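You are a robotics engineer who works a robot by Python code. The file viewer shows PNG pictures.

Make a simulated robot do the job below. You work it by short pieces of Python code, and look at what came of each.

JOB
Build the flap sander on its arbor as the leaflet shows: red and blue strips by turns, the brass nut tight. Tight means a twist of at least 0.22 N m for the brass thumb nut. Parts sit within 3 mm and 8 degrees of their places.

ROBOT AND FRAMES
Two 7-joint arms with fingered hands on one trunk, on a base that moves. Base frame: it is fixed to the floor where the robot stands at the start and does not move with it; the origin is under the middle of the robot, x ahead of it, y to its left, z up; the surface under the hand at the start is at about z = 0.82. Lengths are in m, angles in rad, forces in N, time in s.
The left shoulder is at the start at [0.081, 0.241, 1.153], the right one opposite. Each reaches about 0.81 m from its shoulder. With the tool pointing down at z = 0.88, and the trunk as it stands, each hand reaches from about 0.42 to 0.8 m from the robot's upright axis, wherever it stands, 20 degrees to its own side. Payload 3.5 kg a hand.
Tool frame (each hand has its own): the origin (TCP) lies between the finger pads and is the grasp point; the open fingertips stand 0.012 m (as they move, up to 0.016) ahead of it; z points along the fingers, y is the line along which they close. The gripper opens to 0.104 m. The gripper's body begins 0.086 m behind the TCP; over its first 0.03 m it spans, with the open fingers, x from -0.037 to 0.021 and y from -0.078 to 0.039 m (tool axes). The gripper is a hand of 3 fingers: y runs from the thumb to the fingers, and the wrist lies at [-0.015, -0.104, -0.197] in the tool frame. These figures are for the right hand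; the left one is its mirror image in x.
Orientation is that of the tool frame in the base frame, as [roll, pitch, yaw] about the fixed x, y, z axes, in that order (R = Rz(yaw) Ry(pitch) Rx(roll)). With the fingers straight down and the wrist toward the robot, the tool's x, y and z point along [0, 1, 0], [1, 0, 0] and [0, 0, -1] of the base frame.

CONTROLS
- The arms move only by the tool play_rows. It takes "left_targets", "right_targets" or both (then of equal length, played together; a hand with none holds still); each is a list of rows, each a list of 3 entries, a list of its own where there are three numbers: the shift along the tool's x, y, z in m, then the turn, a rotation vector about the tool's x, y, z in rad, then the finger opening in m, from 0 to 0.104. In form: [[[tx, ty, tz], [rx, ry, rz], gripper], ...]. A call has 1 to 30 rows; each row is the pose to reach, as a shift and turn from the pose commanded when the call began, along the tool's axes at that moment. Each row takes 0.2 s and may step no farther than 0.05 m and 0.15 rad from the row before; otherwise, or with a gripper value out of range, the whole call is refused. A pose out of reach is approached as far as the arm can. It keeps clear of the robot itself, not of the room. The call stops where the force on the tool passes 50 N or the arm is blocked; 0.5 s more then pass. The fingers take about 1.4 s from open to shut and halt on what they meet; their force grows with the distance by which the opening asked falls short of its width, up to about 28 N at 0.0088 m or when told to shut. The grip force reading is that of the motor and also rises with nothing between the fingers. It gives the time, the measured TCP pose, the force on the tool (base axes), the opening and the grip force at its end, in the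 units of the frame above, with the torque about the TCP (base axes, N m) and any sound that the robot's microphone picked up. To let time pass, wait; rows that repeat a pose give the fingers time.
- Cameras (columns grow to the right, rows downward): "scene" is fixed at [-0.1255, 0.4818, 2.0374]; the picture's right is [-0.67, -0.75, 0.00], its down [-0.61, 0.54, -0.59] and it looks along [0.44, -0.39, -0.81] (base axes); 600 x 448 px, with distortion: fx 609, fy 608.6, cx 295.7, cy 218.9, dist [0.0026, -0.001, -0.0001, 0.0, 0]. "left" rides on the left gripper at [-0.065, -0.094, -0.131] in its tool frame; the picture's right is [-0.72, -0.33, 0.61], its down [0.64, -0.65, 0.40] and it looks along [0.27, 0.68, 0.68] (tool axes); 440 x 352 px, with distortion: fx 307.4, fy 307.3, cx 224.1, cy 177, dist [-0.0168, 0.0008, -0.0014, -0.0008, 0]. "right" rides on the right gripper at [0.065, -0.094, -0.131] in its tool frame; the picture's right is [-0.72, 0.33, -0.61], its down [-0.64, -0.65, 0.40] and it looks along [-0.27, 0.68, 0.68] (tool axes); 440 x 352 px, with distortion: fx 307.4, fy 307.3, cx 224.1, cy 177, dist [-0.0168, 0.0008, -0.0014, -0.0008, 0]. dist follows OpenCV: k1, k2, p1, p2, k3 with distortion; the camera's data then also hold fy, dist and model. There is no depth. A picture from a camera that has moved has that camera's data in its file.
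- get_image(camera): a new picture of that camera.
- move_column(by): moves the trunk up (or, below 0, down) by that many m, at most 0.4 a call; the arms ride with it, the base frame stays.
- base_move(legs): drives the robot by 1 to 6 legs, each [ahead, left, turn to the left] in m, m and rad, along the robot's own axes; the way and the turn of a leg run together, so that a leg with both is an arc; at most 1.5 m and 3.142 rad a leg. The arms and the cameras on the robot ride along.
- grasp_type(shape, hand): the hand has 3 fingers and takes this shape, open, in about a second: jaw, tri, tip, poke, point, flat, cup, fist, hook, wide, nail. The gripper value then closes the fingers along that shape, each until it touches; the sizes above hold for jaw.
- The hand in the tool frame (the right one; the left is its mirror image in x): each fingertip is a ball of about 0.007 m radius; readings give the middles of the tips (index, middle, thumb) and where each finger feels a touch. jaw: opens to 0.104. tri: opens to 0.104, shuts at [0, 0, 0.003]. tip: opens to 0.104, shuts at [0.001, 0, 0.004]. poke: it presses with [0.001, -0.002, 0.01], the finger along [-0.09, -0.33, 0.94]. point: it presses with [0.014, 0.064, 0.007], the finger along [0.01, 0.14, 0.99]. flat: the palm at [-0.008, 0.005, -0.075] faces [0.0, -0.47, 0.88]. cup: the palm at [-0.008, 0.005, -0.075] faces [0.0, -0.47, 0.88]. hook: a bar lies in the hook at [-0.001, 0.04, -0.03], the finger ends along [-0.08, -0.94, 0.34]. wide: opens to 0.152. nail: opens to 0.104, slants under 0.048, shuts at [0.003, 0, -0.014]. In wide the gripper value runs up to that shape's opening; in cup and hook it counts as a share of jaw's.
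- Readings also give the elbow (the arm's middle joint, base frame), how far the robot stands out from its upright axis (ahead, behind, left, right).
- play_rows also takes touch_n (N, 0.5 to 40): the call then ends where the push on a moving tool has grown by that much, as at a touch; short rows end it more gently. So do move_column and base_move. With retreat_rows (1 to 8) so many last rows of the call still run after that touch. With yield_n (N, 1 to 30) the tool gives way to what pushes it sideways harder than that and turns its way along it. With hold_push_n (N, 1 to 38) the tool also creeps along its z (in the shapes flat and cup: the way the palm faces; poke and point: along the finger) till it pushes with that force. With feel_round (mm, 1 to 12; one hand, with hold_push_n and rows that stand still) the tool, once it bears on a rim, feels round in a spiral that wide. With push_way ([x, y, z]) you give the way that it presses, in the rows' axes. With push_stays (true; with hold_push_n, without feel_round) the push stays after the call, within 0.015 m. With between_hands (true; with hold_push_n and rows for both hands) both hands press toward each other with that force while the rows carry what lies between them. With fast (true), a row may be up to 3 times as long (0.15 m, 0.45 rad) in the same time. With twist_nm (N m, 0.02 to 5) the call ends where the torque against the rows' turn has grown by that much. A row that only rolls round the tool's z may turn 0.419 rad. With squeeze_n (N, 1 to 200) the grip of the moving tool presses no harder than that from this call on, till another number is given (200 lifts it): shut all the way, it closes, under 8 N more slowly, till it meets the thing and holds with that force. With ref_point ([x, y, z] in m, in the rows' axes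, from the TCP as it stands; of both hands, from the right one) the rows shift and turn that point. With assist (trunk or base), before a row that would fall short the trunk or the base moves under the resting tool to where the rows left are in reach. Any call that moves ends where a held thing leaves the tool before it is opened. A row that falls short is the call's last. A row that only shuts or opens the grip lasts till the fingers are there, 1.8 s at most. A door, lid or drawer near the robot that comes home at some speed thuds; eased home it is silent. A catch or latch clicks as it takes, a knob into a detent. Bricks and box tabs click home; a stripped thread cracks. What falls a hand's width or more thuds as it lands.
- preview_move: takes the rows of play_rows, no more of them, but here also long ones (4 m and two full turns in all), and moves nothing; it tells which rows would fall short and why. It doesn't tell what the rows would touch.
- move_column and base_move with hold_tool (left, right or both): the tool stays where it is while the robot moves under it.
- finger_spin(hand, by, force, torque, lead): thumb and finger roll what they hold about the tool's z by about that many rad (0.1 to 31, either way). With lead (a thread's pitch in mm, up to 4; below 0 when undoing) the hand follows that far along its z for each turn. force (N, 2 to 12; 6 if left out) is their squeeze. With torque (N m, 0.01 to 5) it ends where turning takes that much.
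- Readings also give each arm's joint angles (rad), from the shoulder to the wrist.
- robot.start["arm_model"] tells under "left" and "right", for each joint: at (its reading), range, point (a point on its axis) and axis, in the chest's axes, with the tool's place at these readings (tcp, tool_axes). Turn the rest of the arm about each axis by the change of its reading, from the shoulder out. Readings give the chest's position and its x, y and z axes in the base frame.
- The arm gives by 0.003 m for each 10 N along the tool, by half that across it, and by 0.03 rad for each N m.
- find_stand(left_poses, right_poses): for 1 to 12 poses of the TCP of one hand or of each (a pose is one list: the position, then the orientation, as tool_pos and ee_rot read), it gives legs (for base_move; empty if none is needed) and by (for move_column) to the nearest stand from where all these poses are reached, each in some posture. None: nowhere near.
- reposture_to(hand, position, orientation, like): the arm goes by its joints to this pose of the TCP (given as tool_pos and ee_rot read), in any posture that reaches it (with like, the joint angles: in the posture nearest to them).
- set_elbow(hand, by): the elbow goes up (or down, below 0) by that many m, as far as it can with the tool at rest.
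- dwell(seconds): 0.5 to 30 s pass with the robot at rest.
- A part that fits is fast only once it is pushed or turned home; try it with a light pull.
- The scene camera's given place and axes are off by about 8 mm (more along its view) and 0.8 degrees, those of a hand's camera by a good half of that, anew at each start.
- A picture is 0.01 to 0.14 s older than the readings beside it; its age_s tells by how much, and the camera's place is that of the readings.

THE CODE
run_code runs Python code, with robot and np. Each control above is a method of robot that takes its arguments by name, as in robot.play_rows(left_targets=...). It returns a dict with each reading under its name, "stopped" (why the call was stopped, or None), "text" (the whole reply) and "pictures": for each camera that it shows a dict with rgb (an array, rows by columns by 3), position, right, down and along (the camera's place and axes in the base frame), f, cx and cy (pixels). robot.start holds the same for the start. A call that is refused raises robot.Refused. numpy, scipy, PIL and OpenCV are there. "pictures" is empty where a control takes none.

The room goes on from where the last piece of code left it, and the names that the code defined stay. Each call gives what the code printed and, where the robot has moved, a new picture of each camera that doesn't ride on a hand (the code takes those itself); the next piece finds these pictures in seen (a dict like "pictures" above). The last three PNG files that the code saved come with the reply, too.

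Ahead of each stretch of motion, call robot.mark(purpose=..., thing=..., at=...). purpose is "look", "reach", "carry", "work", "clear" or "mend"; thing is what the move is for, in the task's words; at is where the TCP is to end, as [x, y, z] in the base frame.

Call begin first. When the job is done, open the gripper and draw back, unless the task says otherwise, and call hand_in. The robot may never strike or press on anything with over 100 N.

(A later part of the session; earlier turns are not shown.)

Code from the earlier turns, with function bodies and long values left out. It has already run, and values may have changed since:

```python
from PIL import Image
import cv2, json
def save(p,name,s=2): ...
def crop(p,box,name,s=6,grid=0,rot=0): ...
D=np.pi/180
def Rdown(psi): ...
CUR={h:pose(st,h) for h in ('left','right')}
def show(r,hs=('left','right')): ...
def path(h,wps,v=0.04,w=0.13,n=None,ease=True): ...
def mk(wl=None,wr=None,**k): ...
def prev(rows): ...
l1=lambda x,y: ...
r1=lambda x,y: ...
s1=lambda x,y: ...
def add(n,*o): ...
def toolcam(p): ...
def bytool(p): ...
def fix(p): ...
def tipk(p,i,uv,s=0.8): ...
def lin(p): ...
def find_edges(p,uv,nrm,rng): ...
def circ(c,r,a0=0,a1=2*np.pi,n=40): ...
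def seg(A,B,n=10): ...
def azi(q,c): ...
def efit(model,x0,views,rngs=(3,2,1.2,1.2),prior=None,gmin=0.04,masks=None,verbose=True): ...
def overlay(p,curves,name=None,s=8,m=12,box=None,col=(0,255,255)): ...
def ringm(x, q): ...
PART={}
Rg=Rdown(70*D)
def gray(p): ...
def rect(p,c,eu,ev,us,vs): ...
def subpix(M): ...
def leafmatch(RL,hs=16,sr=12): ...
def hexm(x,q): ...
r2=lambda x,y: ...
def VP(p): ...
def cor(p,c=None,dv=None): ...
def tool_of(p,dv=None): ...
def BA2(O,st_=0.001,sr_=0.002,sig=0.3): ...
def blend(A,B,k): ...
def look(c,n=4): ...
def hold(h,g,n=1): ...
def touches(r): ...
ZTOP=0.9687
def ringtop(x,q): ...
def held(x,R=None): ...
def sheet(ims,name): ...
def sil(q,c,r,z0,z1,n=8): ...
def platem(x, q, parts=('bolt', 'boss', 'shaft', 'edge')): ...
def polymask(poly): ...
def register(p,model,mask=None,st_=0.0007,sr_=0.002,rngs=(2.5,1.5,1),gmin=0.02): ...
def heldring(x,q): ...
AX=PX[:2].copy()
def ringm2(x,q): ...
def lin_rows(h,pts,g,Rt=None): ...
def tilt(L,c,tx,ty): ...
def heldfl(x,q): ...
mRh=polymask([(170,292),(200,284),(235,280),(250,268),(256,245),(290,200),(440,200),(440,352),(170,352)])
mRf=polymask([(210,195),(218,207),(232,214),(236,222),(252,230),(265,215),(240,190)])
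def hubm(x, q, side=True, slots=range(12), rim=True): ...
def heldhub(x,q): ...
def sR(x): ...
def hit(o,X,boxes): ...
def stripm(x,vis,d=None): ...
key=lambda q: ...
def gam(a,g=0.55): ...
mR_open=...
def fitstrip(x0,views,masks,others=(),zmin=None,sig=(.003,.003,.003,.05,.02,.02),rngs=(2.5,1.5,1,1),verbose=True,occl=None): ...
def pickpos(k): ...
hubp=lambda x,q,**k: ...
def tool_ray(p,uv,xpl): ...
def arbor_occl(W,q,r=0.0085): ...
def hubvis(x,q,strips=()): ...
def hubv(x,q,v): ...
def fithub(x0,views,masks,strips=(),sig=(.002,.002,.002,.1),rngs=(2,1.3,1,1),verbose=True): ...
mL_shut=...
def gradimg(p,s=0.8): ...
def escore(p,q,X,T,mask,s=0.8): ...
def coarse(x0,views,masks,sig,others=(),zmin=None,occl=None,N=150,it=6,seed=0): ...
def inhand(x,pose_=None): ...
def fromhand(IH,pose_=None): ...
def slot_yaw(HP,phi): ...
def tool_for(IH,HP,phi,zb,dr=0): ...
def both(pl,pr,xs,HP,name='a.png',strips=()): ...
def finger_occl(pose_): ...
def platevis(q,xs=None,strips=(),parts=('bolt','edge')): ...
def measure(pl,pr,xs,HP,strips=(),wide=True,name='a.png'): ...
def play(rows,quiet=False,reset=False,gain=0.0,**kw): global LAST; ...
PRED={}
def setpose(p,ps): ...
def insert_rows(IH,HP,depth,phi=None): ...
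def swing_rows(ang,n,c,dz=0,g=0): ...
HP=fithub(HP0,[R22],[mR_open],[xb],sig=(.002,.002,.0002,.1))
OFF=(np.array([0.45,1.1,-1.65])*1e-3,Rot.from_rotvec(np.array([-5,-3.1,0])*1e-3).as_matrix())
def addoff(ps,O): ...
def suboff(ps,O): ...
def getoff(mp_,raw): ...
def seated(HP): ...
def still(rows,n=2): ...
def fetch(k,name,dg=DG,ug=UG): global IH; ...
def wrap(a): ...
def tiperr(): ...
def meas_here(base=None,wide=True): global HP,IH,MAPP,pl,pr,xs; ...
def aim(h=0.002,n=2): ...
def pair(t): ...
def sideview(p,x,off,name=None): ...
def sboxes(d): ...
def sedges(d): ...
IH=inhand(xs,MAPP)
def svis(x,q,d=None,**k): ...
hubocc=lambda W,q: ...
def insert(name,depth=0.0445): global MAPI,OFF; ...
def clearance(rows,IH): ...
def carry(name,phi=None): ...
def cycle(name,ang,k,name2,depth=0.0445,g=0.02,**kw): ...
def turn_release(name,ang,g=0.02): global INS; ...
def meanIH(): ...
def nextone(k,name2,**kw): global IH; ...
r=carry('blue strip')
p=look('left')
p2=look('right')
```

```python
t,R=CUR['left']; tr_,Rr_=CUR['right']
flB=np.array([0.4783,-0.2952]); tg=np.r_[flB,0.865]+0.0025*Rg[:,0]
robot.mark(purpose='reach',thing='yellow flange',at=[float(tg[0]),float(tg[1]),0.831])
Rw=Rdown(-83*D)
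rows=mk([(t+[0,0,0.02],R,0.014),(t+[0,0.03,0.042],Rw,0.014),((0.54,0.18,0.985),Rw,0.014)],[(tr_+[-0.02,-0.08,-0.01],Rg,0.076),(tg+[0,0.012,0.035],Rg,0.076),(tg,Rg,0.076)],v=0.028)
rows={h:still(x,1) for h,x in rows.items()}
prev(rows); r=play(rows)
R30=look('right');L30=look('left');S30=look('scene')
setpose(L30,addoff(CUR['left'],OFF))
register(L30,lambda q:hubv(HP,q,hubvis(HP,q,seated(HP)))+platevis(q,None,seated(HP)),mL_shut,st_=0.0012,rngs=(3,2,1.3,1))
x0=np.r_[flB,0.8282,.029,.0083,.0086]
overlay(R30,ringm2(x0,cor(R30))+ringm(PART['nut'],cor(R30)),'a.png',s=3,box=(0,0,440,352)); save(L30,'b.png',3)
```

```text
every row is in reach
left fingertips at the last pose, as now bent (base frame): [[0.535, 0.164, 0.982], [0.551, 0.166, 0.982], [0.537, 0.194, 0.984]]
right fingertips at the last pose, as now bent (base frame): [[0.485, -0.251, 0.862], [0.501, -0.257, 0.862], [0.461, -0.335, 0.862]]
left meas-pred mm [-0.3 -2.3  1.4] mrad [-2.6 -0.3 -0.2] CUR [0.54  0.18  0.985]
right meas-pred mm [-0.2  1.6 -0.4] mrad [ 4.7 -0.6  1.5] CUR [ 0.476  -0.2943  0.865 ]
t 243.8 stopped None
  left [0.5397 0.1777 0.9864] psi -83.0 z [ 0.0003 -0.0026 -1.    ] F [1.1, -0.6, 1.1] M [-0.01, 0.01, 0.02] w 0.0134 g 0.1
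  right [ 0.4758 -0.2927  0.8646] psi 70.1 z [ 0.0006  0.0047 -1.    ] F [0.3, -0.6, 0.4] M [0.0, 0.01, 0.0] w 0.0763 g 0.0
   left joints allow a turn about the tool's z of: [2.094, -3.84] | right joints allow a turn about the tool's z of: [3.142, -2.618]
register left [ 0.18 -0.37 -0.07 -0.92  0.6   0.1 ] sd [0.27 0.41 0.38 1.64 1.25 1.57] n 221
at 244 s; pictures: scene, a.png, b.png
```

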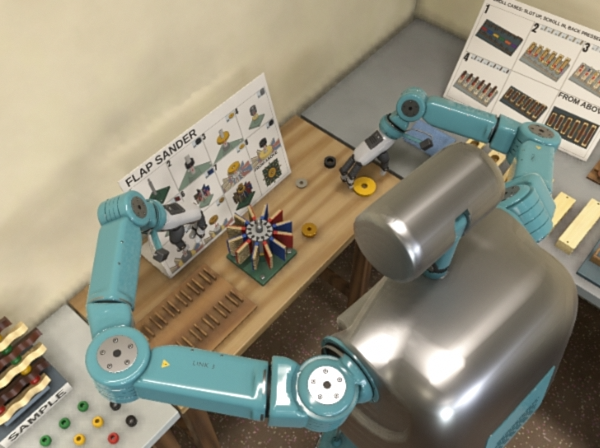

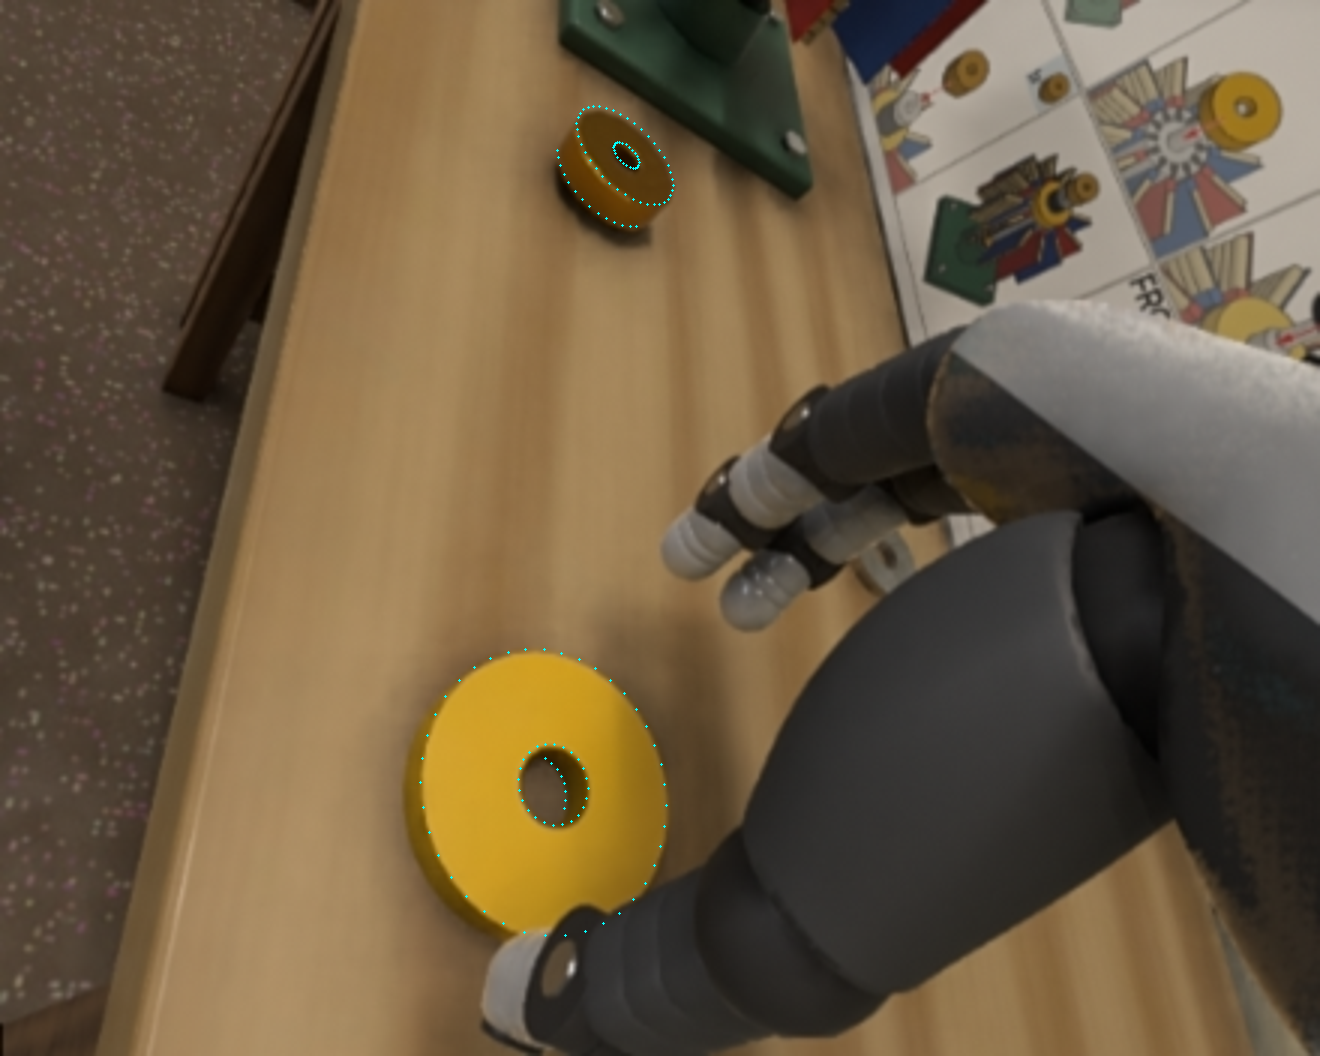

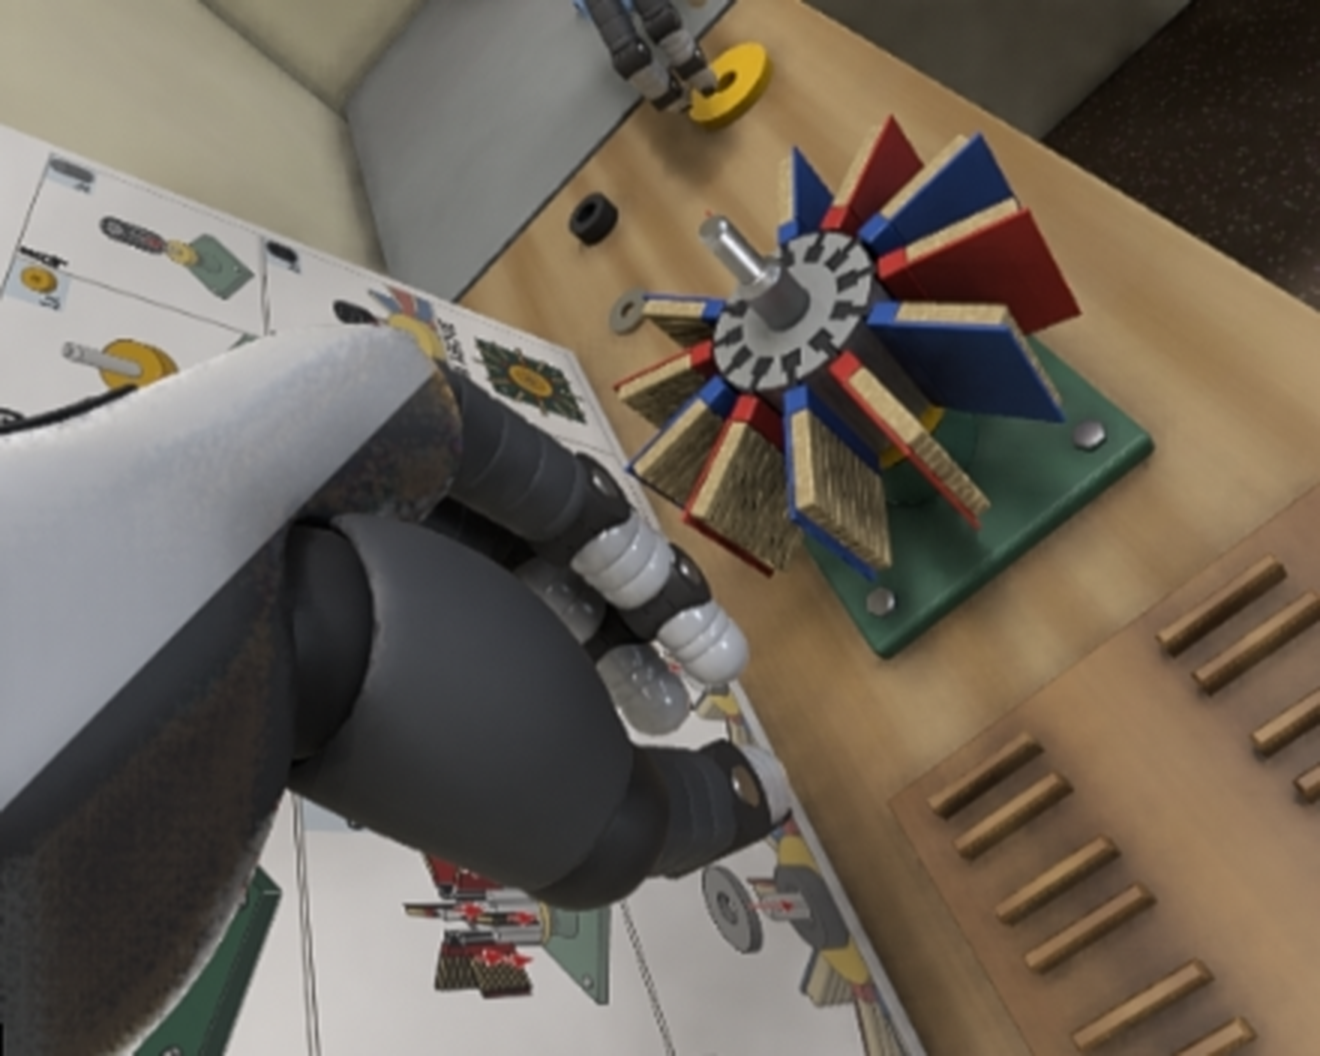

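```python
g=np.arange(-.085,.085,.0002)
a=rect(L30,np.array([*HP[:2],0.9252]),np.array([1.,0,0]),np.array([0,1.,0]),g,-g).copy()
for k in range(12):
    an=HP[3]+k*np.pi/6
    for r_ in np.arange(.03,.08,.003): cv2.circle(a,(int((r_*np.cos(an)+.085)/.0002),int((-r_*np.sin(an)+.085)/.0002)),1,(0,255,255),-1)
b=rect(S30,np.array([*HP[:2],0.9252]),np.array([1.,0,0]),np.array([0,1.,0]),g,-g)
sheet([a,b],'a.png')
SE=seated(HP)
for i,s_ in enumerate(SE):
    y=fitstrip(s_,[L30],[mL_shut],[v for j,v in enumerate(SE) if j!=i],sig=(.0004,.0004,.002,.1,.01,.01),occl=lambda W,q: arbor_occl(W,q)|((np.linalg.norm(W[:,:2]-HP[:2],axis=1)<0.03)&(W[:,2]<HP[2]-.003)),verbose=False)
    print(round(wrap(s_[3])/D),'dz %.1f dyaw %.1f'%((y-s_)[2]*1e3,(y-s_)[3]/D),end=' | ')
x0=np.r_[flB,0.8282,.029,.0083,.0086]
xf=efit(ringm2,x0,[R30],prior=lambda x:(x-x0)/np.array([.003,.003,.0003,.0003,.0003,.0003])*.3,masks=[mR_open],rngs=(2.5,1.5,1,1))
```

```text
160 dz -2.4 dyaw -1.8 | -140 dz 0.6 dyaw -1.5 | -80 dz 0.0 dyaw 0.0 | -20 dz 0.6 dyaw -1.5 | 40 dz 0.6 dyaw 1.7 | 100 dz 1.3 dyaw -1.9 | -170 dz 0.8 dyaw -1.5 | -110 dz -0.1 dyaw -2.0 | -50 dz 0.7 dyaw -0.9 | 130 dz 0.1 dyaw -0.5 | 70 dz 0.2 dyaw -1.9 | 10 dz 1.3 dyaw 4.5 | fit [ 0.4787 -0.2958  0.8282  0.029   0.0083  0.0086] n 59 mad 0.08
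at 244 s; pictures: a.png
```

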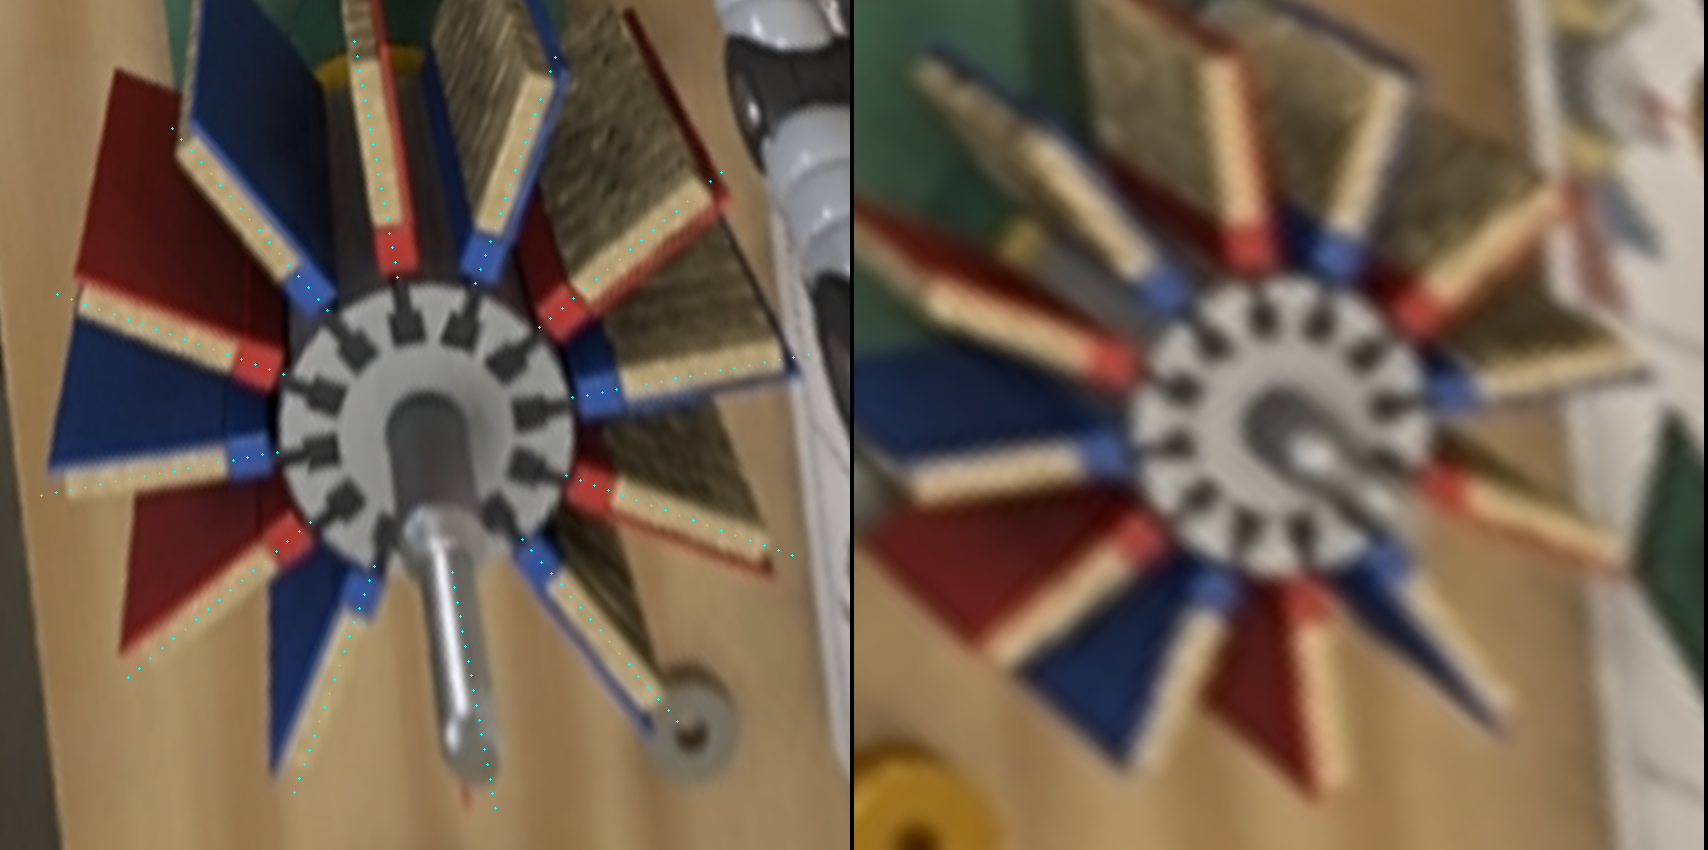

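```python
tg=np.r_[xf[:2],0.8300]+0.0035*Rg[:,0]+0.001*Rg[:,1]; t,R=CUR['right']
zs=[0.859,0.854,0.849,0.844,0.8395,0.836,0.8338,0.8324,0.8314]
r=play({'right':lin_rows('right',[[*(t[:2]+(tg[:2]-t[:2])*min(1,(i+1)/3)),z] for i,z in enumerate(zs)],0.076,Rg)},touch_n=3)
keep=PRED['right']
r=play({'right':hold('right',0.0,2)},squeeze_n=10,hold_push_n=2); print(r['right_fingertips'])
R31=look('right'); setpose(R31,(np.r_[keep[0][:2],0.831],keep[1]))
x=efit(ringm2,xf,[R31],prior=lambda x:(x-xf)/np.array([.003,.003,.0003,.0003,.0003,.0003])*.3,masks=[lambda uv:mRh(uv)*mRf(uv)],rngs=(5,3,1.5,1))
t,R=tool_of(R31); INH=R.T@(x[:3]-t); print(INH)
overlay(R31,ringm2(x,cor(R31)),'a.png',s=5,m=30);
```

```text
right meas-pred mm [0.8 0.5 1.1] mrad [ 4.7 -0.6  1.5] CUR [ 0.4757 -0.2937  0.8314]
t 245.9 stopped None
  right [ 0.4765 -0.2932  0.8325] psi 70.1 z [ 0.0006  0.0047 -1.    ] F [-0.4, 0.2, 0.8] M [0.04, -0.04, 0.01] w 0.0763 g 0.0
   right_touch: [-, [-0.0068, 0.046, 0.0113], -] | right joints allow a turn about the tool's z of: [3.142, -2.443]
right meas-pred mm [ 0.7 -0.   0.8] mrad [2.8 0.1 1.5] CUR [ 0.4764 -0.2937  0.8322]
t 247.8 stopped None
  right [ 0.4764 -0.2937  0.8322] psi 70.1 z [-0.0001  0.0028 -1.    ] F [0.6, -0.4, 1.6] M [0.03, 0.01, -0.05] w 0.0496 g 9.9
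   left_mean force: [0.4, 0.41, -0.29] | right_mean force: [-0.26, -0.44, 1.58] | right_touch: [[0.0049, 0.027, 0.0054], [-0.0106, 0.0261, 0.0037], [-0.0008, -0.0305, 0.004]] | right joints allow a turn about the tool's z of: [3.142, -2.443]
[[0.0062, 0.0296, 0.0036], [-0.0115, 0.0308, 0.0039], [-0.0001, -0.0349, 0.0027]]
fit [ 0.4782 -0.2957  0.8282  0.029   0.0083  0.0088] n 50 mad 0.05
[-0.003  -0.001   0.0028]
at 248 s; pictures: scene, a.png
```

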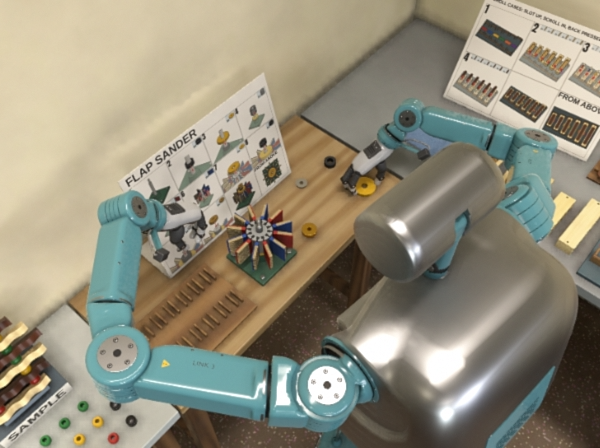

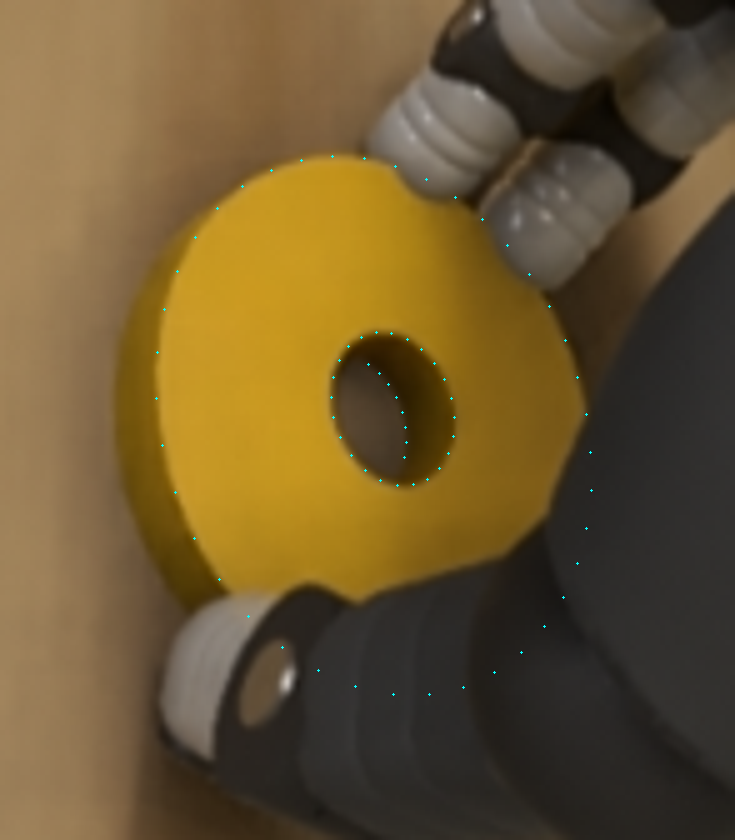

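```python
CUR['right']=tool_of(R31); t,R=CUR['right']
INH=np.array([-0.0035,-0.001,0.0036])
tg=np.r_[AX,ZTOP+0.0085+0.007]-Rg@INH
robot.mark(purpose='carry',thing='yellow flange',at=[*map(float,tg[:2]),0.939])
rows=lin_rows('right',[t+[0,0,.004],t+[0,0,.012]],0)
sv=CUR['right']; CUR['right']=(t+[0,0,.012],R)
rr=path('right',[(t+[0.001,0.015,0.06],Rg,0),((0.488,-0.15,0.98),Rg,0),(tg+[0,-0.04,0.012],Rg,0),(tg,Rg,0)],v=0.036); CUR['right']=sv
rows+=[[(np.array(a)+rows[1][0]).tolist(),b,g] for a,b,g in rr]
r=play({'right':still(rows,2)}); print(r['right_fingertips'])
R32=look('right');L32=look('left'); setpose(L32,tool_of(L30))
def wheel(q,top=True):
    SE=seated(HP); L=platevis(q,None,SE)
    return L
register(L32,wheel,mL_shut); register(R32,wheel,mR_open)
x0=np.r_[tool_of(R32)[0]+tool_of(R32)[1]@INH,.029,.0083,.0086,0,0]
sheet([overlay(p,heldfl(x0,cor(p))+wheel(cor(p)),s=4) for p in(R32,L32)],'a.png')
```

```text
right meas-pred mm [0.6 1.5 0.8] mrad [2.8 0.1 1.5] CUR [0.4953 0.0324 0.9878]
t 251.3 stopped None
  right [0.4959 0.0339 0.9886] psi 70.1 z [-0.0001  0.0028 -1.    ] F [0.7, 0.8, -0.2] M [0.0, -0.01, 0.01] w 0.0491 g 9.8
   left_mean force: [0.09, 0.34, 0.46] | right_mean force: [0.13, 0.23, -0.86] | right_touch: [[0.005, 0.0259, 0.0044], [-0.0112, 0.0263, 0.0043], [-0.0019, -0.0286, 0.003]] | right joints allow a turn about the tool's z of: [2.793, -1.571]
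[[0.0072, 0.029, 0.004], [-0.0115, 0.0308, 0.0039], [-0.0001, -0.0349, 0.0027]]
register left [-0.07 -0.22  0.37 -0.58  0.2  -0.11] sd [0.36 0.43 0.52 1.79 1.77 1.76] n 31
register right [0. 0. 0. 0. 0. 0.] sd [0.7 0.7 0.7 2.  2.  2. ] n 0
at 251 s; pictures: scene, a.png
```

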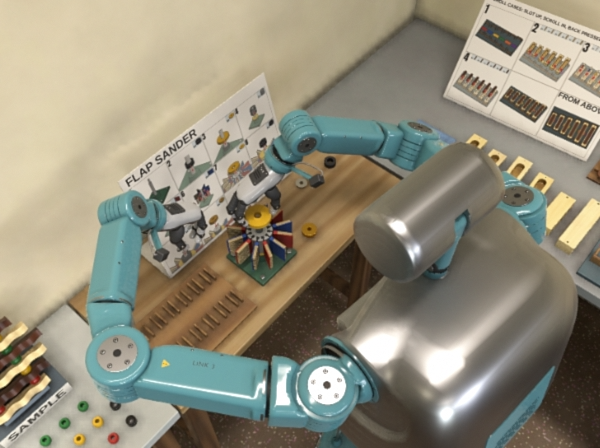

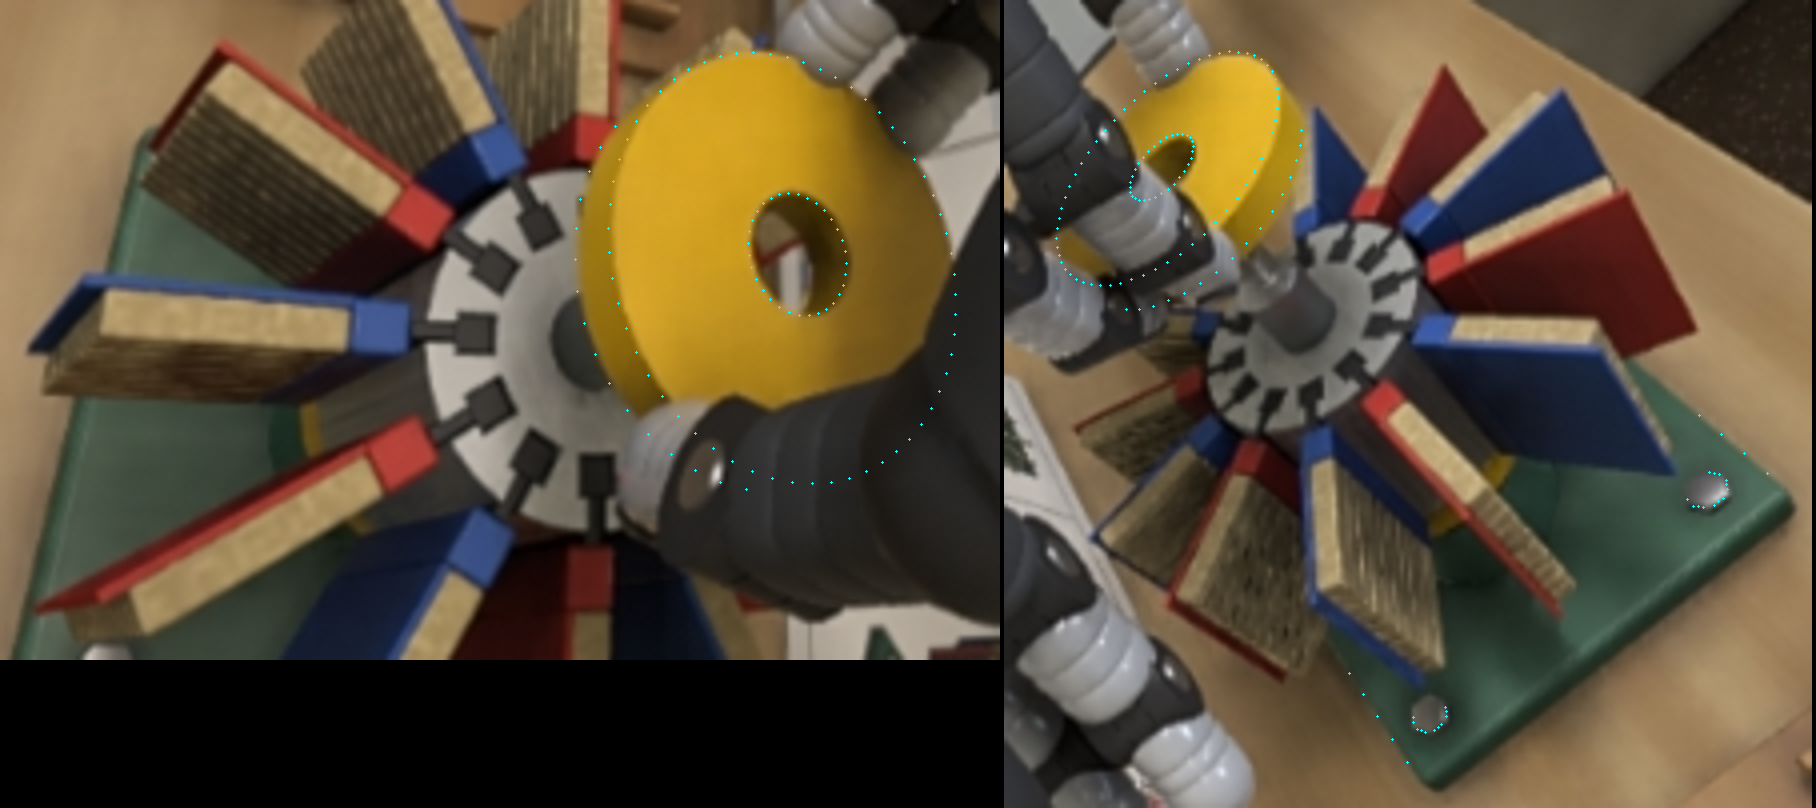

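```python
AX2=np.array([0.4985,0.0308])
def discocc(c,rad):
    def f(W,q):
        o=q['position']; d=W-o; occ=np.zeros(len(W),bool)
        for z in(c[2],c[2]-0.007,c[2]-0.014):
            P_=o+d*((z-o[2])/d[:,2])[:,None]; occ|=np.linalg.norm(P_[:,:2]-c[:2],axis=1)<rad
        return occ
    return f
def hubfree(q,occ):
    L=hubv(HP,q,hubvis(HP,q,seated(HP)))[0]; v=~occ(L[0],q)&(L[0][:,2]>HP[2]-.01); return [(L[0][v],L[1][v])]
oc=discocc(x0[:3],0.031)
mL32=polymask([(0,0),(235,0),(248,50),(252,85),(240,105),(200,120),(230,180),(250,215),(270,280),(200,352),(0,352)])
register(R32,lambda q:hubfree(q,oc),mRh,rngs=(3,2,1.2,1)); register(L32,lambda q:hubfree(q,oc)+wheel(q),mL32)
mLf=polymask([(0,0),(215,0),(222,45),(240,68),(252,80),(240,110),(200,120),(0,120)])
x0=np.r_[tool_of(R32)[0]+tool_of(R32)[1]@INH,.029,.0083,.0086,0,0]
x=efit(heldfl,x0,[R32,L32],prior=lambda x:(x-x0)/np.array([.005]*3+[.0003]*3+[.05,.05])*.3,masks=[lambda uv:mRh(uv)*mRf(uv),mLf],rngs=(3,2,1.2,1))
sheet([overlay(p,heldfl(x,cor(p))+hubfree(cor(p),oc),s=6) for p in(R32,L32)],'a.png'); print(x[:2]-AX2, tool_of(R32)[0])
```

```text
register right [-0.5   0.99 -0.64  0.39  0.16  0.38] sd [0.21 0.16 0.42 1.91 1.95 1.68] n 98
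register left [ 0.14  0.03 -0.63  0.12  0.23 -0.36] sd [0.26 0.37 0.34 1.59 1.27 1.52] n 216
fit [ 0.4986  0.0317  0.9832  0.0292  0.0084  0.0088 -0.0013  0.0096] n 104 mad 0.10
[0.0001 0.0009] [0.4948 0.0334 0.9872]
at 251 s; pictures: a.png
```

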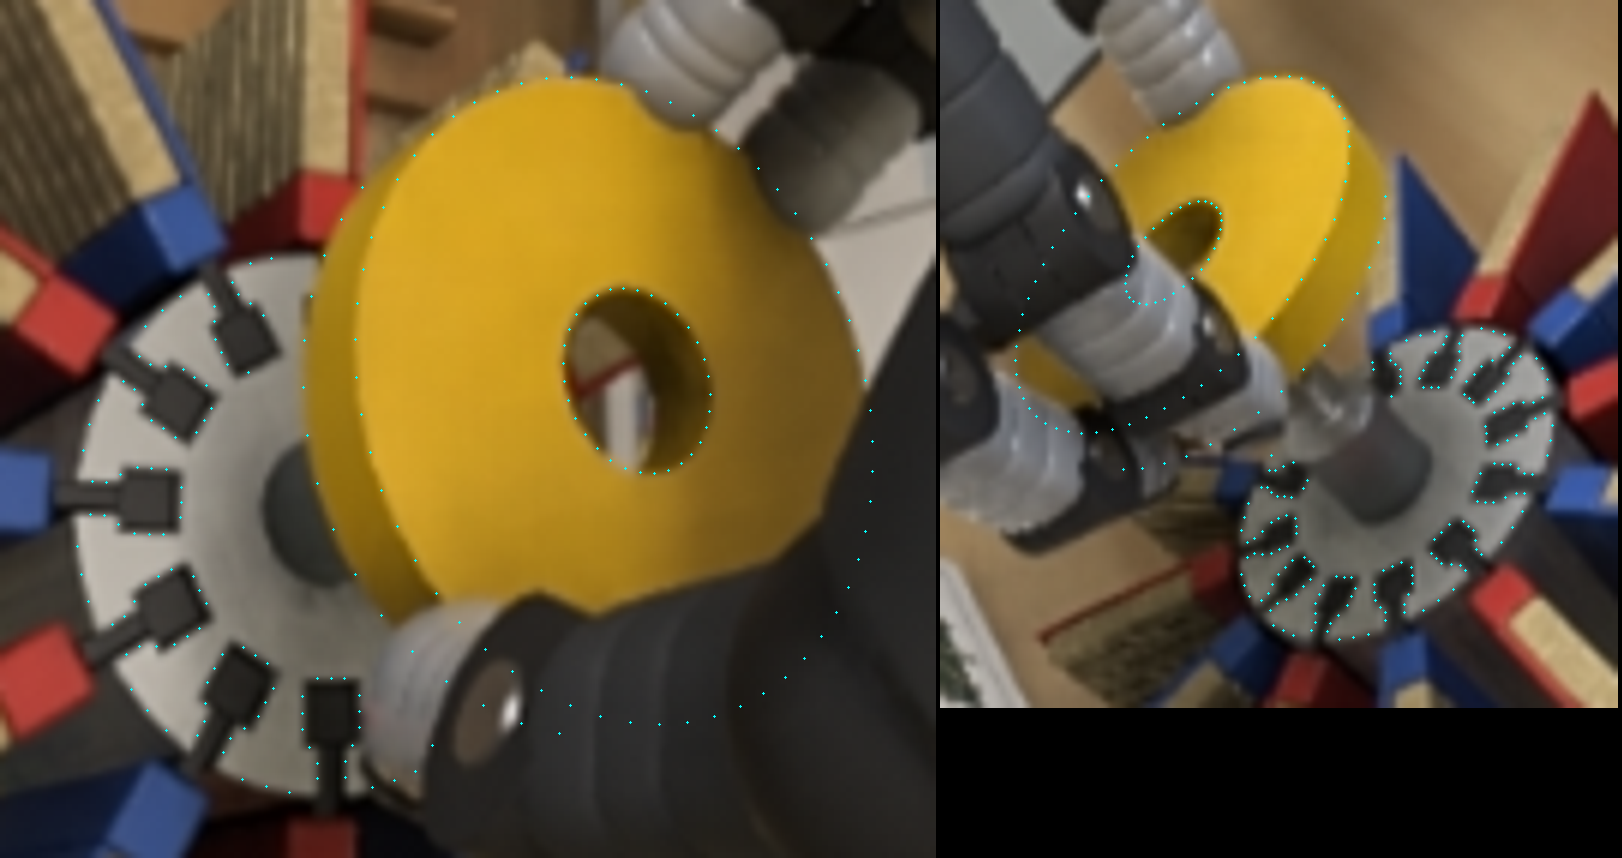

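```python
CUR['right']=tool_of(R32); t,R=CUR['right']; xy=t[:2]+AX2-x[:2]
zs=list(np.arange(0.984,0.9445,-0.0043))+[0.9428,0.9412,0.9400,0.9390]
r=play({'right':lin_rows('right',[[*xy,z] for z in zs],0)},touch_n=3)
R33=look('right',2);L33=look('left',2)
sheet([np.array(Image.fromarray(q['rgb']).crop(b).resize((900,900),Image.LANCZOS)) for q,b in ((R33,(100,130,320,350)),(L33,(170,0,370,200)))],'a.png')
```

```text
right meas-pred mm [1.4 0.4 2.1] mrad [ 4.3 -0.8  1.1] CUR [0.4947 0.0325 0.939 ]
t 254.3 stopped None
  right [0.4961 0.0329 0.9411] psi 70.1 z [ 0.0006  0.0047 -1.    ] F [-0.7, -0.7, 0.8] M [0.0, 0.01, -0.03] w 0.0491 g 10.0
   right_touch: [[0.0044, 0.0258, 0.0033], [-0.0101, 0.026, 0.0034], [-0.0011, -0.0291, 0.0031]] | right joints allow a turn about the tool's z of: [2.967, -1.571]
at 254 s; pictures: scene, a.png
```

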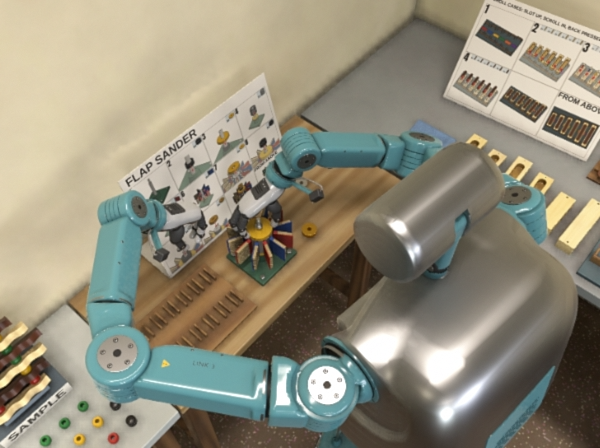

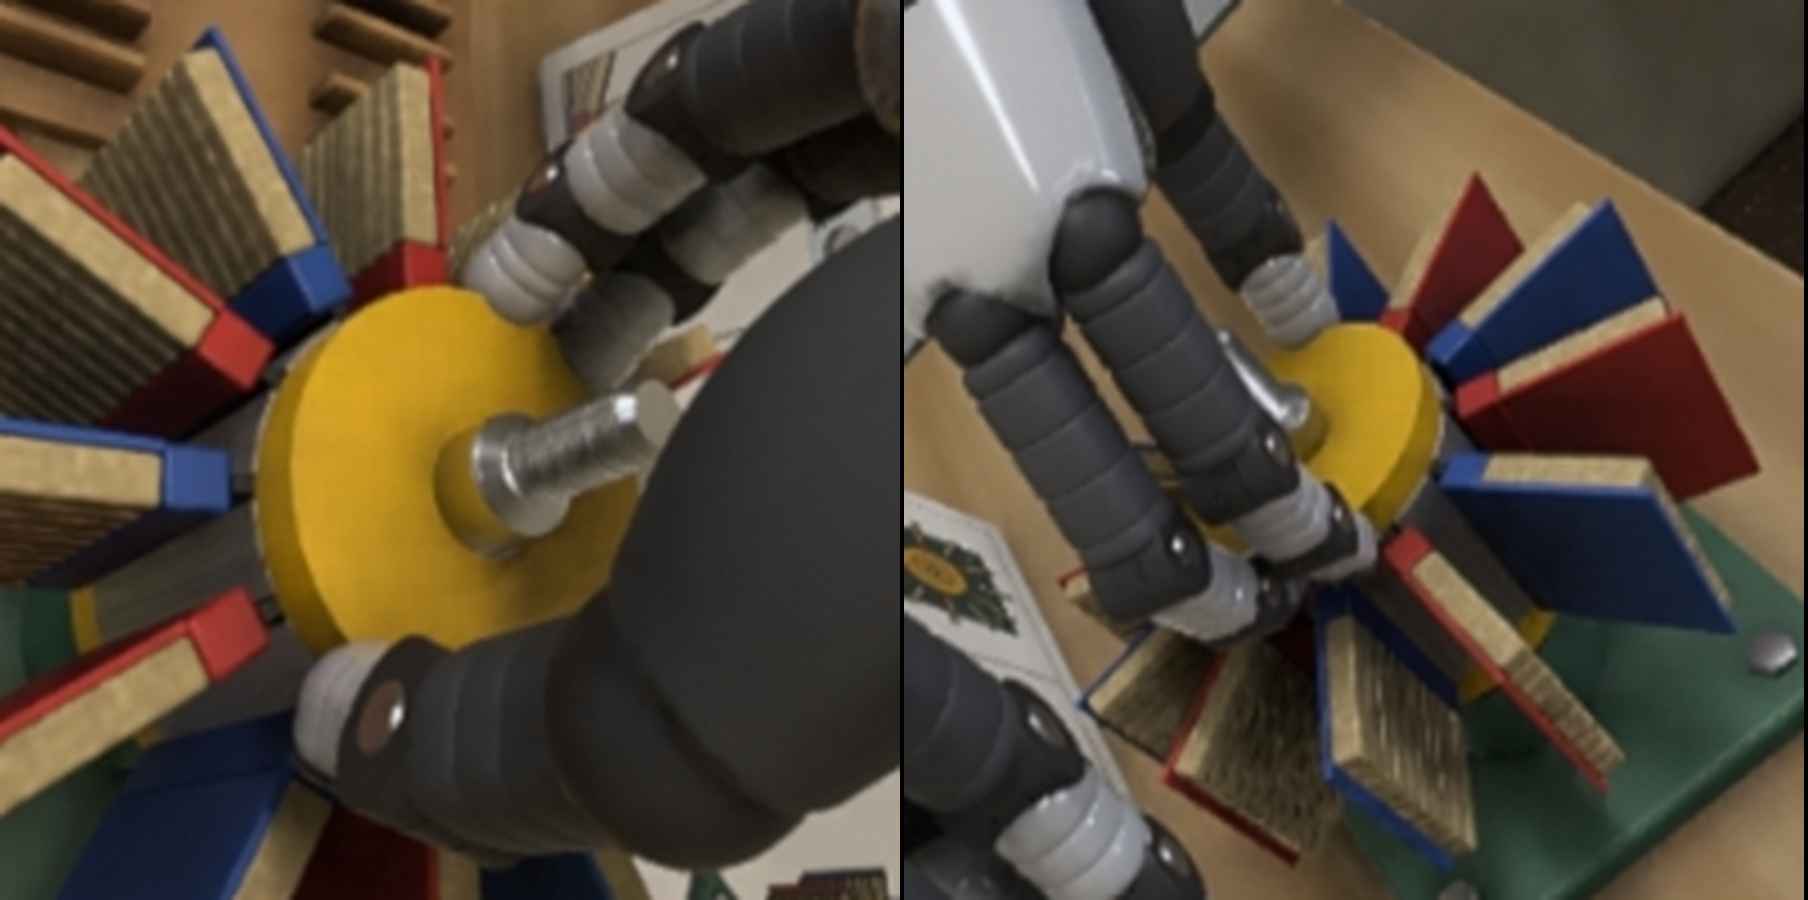

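```python
robot.mark(purpose='clear',thing='yellow flange',at=[0.495,0.03,0.99])
t,R=CUR['right']
r=play({'right':hold('right',0.068)},quiet=True)
rB=np.array([0.5957,-0.2868]); tg=np.r_[rB,0.868]+0.0025*Rg[:,0]
robot.mark(purpose='reach',thing='black spacer',at=[float(tg[0]),float(tg[1]),0.833])
rows=mk(None,[(t+[0,0,0.03],Rg,0.068),(t+[0.002,-0.012,0.056],Rg,0.066),((0.52,-0.08,0.99),Rg,0.056),((0.57,-0.22,0.94),Rg,0.048),(tg+[-0.002,0.005,0.02],Rg,0.048),(tg,Rg,0.048)],v=0.036)
r=play({'right':still(rows['right'],1)})
R34=look('right');L34=look('left'); setpose(L34,tool_of(L32))
x0=np.r_[rB,0.834,.0152,.0079]
xr=efit(ringtop,x0,[R34],prior=lambda x:(x-x0)/np.array([.003,.003,.0003,.0003,.0003])*.3,masks=[polymask([(172,280),(200,274),(250,270),(250,352),(172,352)])],rngs=(4,2.5,1.5,1),gmin=.02)
x0=np.r_[0.5966,-0.1863,0.823,.015,.0051]
xw=efit(ringtop,x0,[R34],prior=lambda x:(x-x0)/np.array([.003,.003,.0003,.0003,.0003])*.3,rngs=(3,2,1.5,1),gmin=.02)
overlay(R34,ringtop(xr,0)+ringtop(xw,0),'a.png',s=4,m=40); crop(L34,(200,30,370,200),'b.png',5)
```

```text
right meas-pred mm [ 0.1 -1.8  0. ] mrad [ 4.7 -0.6  1.5] CUR [ 0.5934 -0.2859  0.868 ]
t 258.9 stopped None
  right [ 0.5935 -0.2877  0.868 ] psi 70.1 z [ 0.0006  0.0047 -1.    ] F [0.4, 0.4, 0.2] M [-0.01, -0.03, 0.0] w 0.0482 g 0.1
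   right joints allow a turn about the tool's z of: [3.491, -0.524]
fit [ 0.5957 -0.2851  0.834   0.0159  0.0083] n 63 mad 0.08
fit [ 0.5975 -0.183   0.823   0.0151  0.0053] n 76 mad 0.05
at 259 s; pictures: scene, a.png, b.png
```

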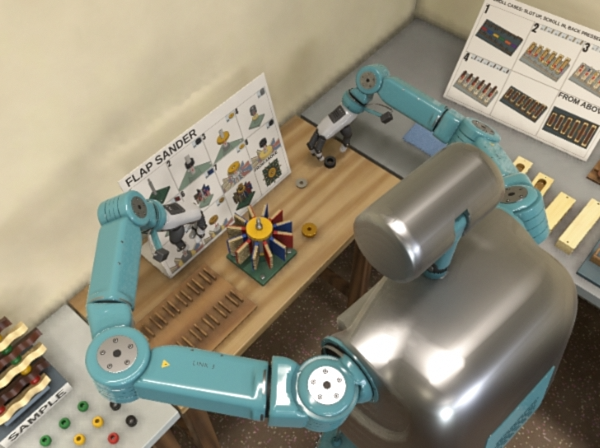

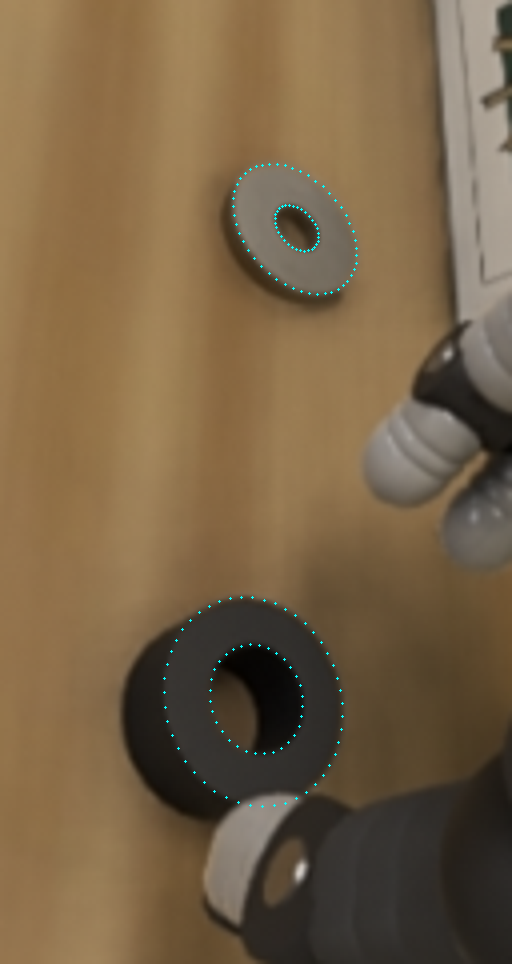

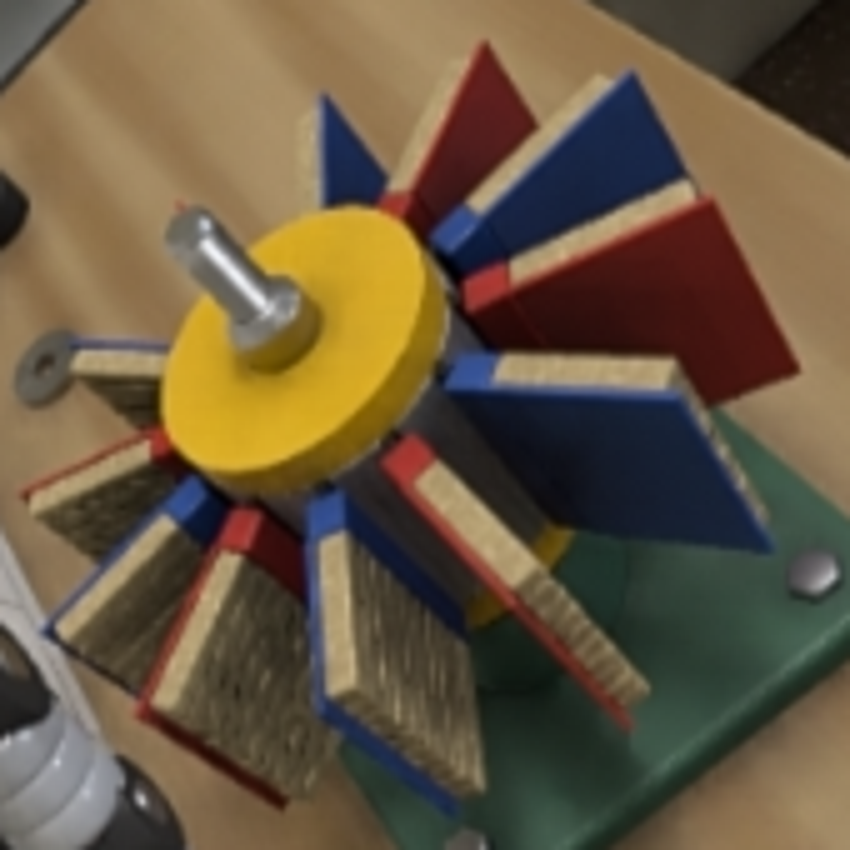

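```python
tg=np.r_[xr[:2],0.8338]+0.0025*Rg[:,0]-0.0005*Rg[:,1]
rows=path('right',[(tg,Rg,0.046)],v=0.012); rows.append([rows[-1][0],rows[-1][1],0.0])
r=play({'right':rows},squeeze_n=10); print(r['right_fingertips'])
assert 'right_touch' in r['text'] and 0.02<r['right_width']<0.03
t,R=CUR['right']; INH=np.array([-0.0026,0.0007,0.0])
tg=np.r_[AX2,ZTOP+0.0145+0.006]-Rg@INH
robot.mark(purpose='carry',thing='black spacer',at=[*map(float,tg[:2]),0.95])
rows=path('right',[(t+[-0.002,0.003,0.03],Rg,0),((0.57,-0.22,0.93),Rg,0),((0.525,-0.10,0.99),Rg,0),(tg+[0.004,-0.025,0.008],Rg,0),(tg,Rg,0)],v=0.036)
r=play({'right':still(rows,2)})
R35=look('right');L35=look('left'); setpose(L35,tool_of(L32))
# the seated flange, from the left view just before
x0=np.r_[AX2,0.9349,.029,.0083,.0086]
def flseat(x,q):
    c=x[:3];a=azi(q,c); return [circ(c,x[3],n=60),circ(c-[0,0,x[5]],x[3],a-1.1,a+1.1,16)]
FS=efit(flseat,x0,[L34],prior=lambda x:(x-x0)/np.array([.002,.002,.0005,.0003,.0003,.0003])*.3)
x0=np.r_[held(INH),.0155,.008,.0145]
sheet([overlay(p,heldring(x0,cor(p))+flseat(FS,cor(p)),s=7) for p in(R35,L35)],'a.png')
```

```text
right meas-pred mm [-0.2  0.2 -1. ] mrad [ 4.7 -0.6  1.5] CUR [ 0.5931 -0.2848  0.8338]
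t 261.8 stopped None
  right [ 0.5929 -0.2846  0.8328] psi 70.1 z [ 0.0006  0.0047 -1.    ] F [-0.3, 0.1, -0.1] M [-0.02, 0.01, 0.0] w 0.0252 g 10.1
   right_touch: [[0.0038, 0.0131, 0.0041], [-0.0087, 0.0146, 0.0033], [0.0002, -0.0163, 0.0024]] | right joints allow a turn about the tool's z of: [3.491, -0.524]
[[0.0059, 0.0178, 0.0047], [-0.0105, 0.0191, 0.004], [0.0003, -0.0212, 0.0024]]
right meas-pred mm [0.7 0.3 0.3] mrad [2.8 0.1 1.5] CUR [0.4958 0.031  0.9892]
t 264.8 stopped None
  right [0.4965 0.0313 0.9895] psi 70.1 z [-0.0001  0.0028 -1.    ] F [0.1, -0.1, 0.2] M [0.02, 0.0, -0.01] w 0.0237 g 10.2
   left_mean force: [-0.03, -0.41, -0.1] | right_mean force: [0.13, 0.13, -0.31] | right_touch: [[0.0047, 0.0133, 0.0048], [-0.0088, 0.0135, 0.0037], [-0.0003, -0.0157, 0.0029]] | right joints allow a turn about the tool's z of: [2.793, -1.571]
fit [0.4987 0.0296 0.9351 0.0292 0.0083 0.0099] n 72 mad 0.09
at 265 s; pictures: scene, a.png
```

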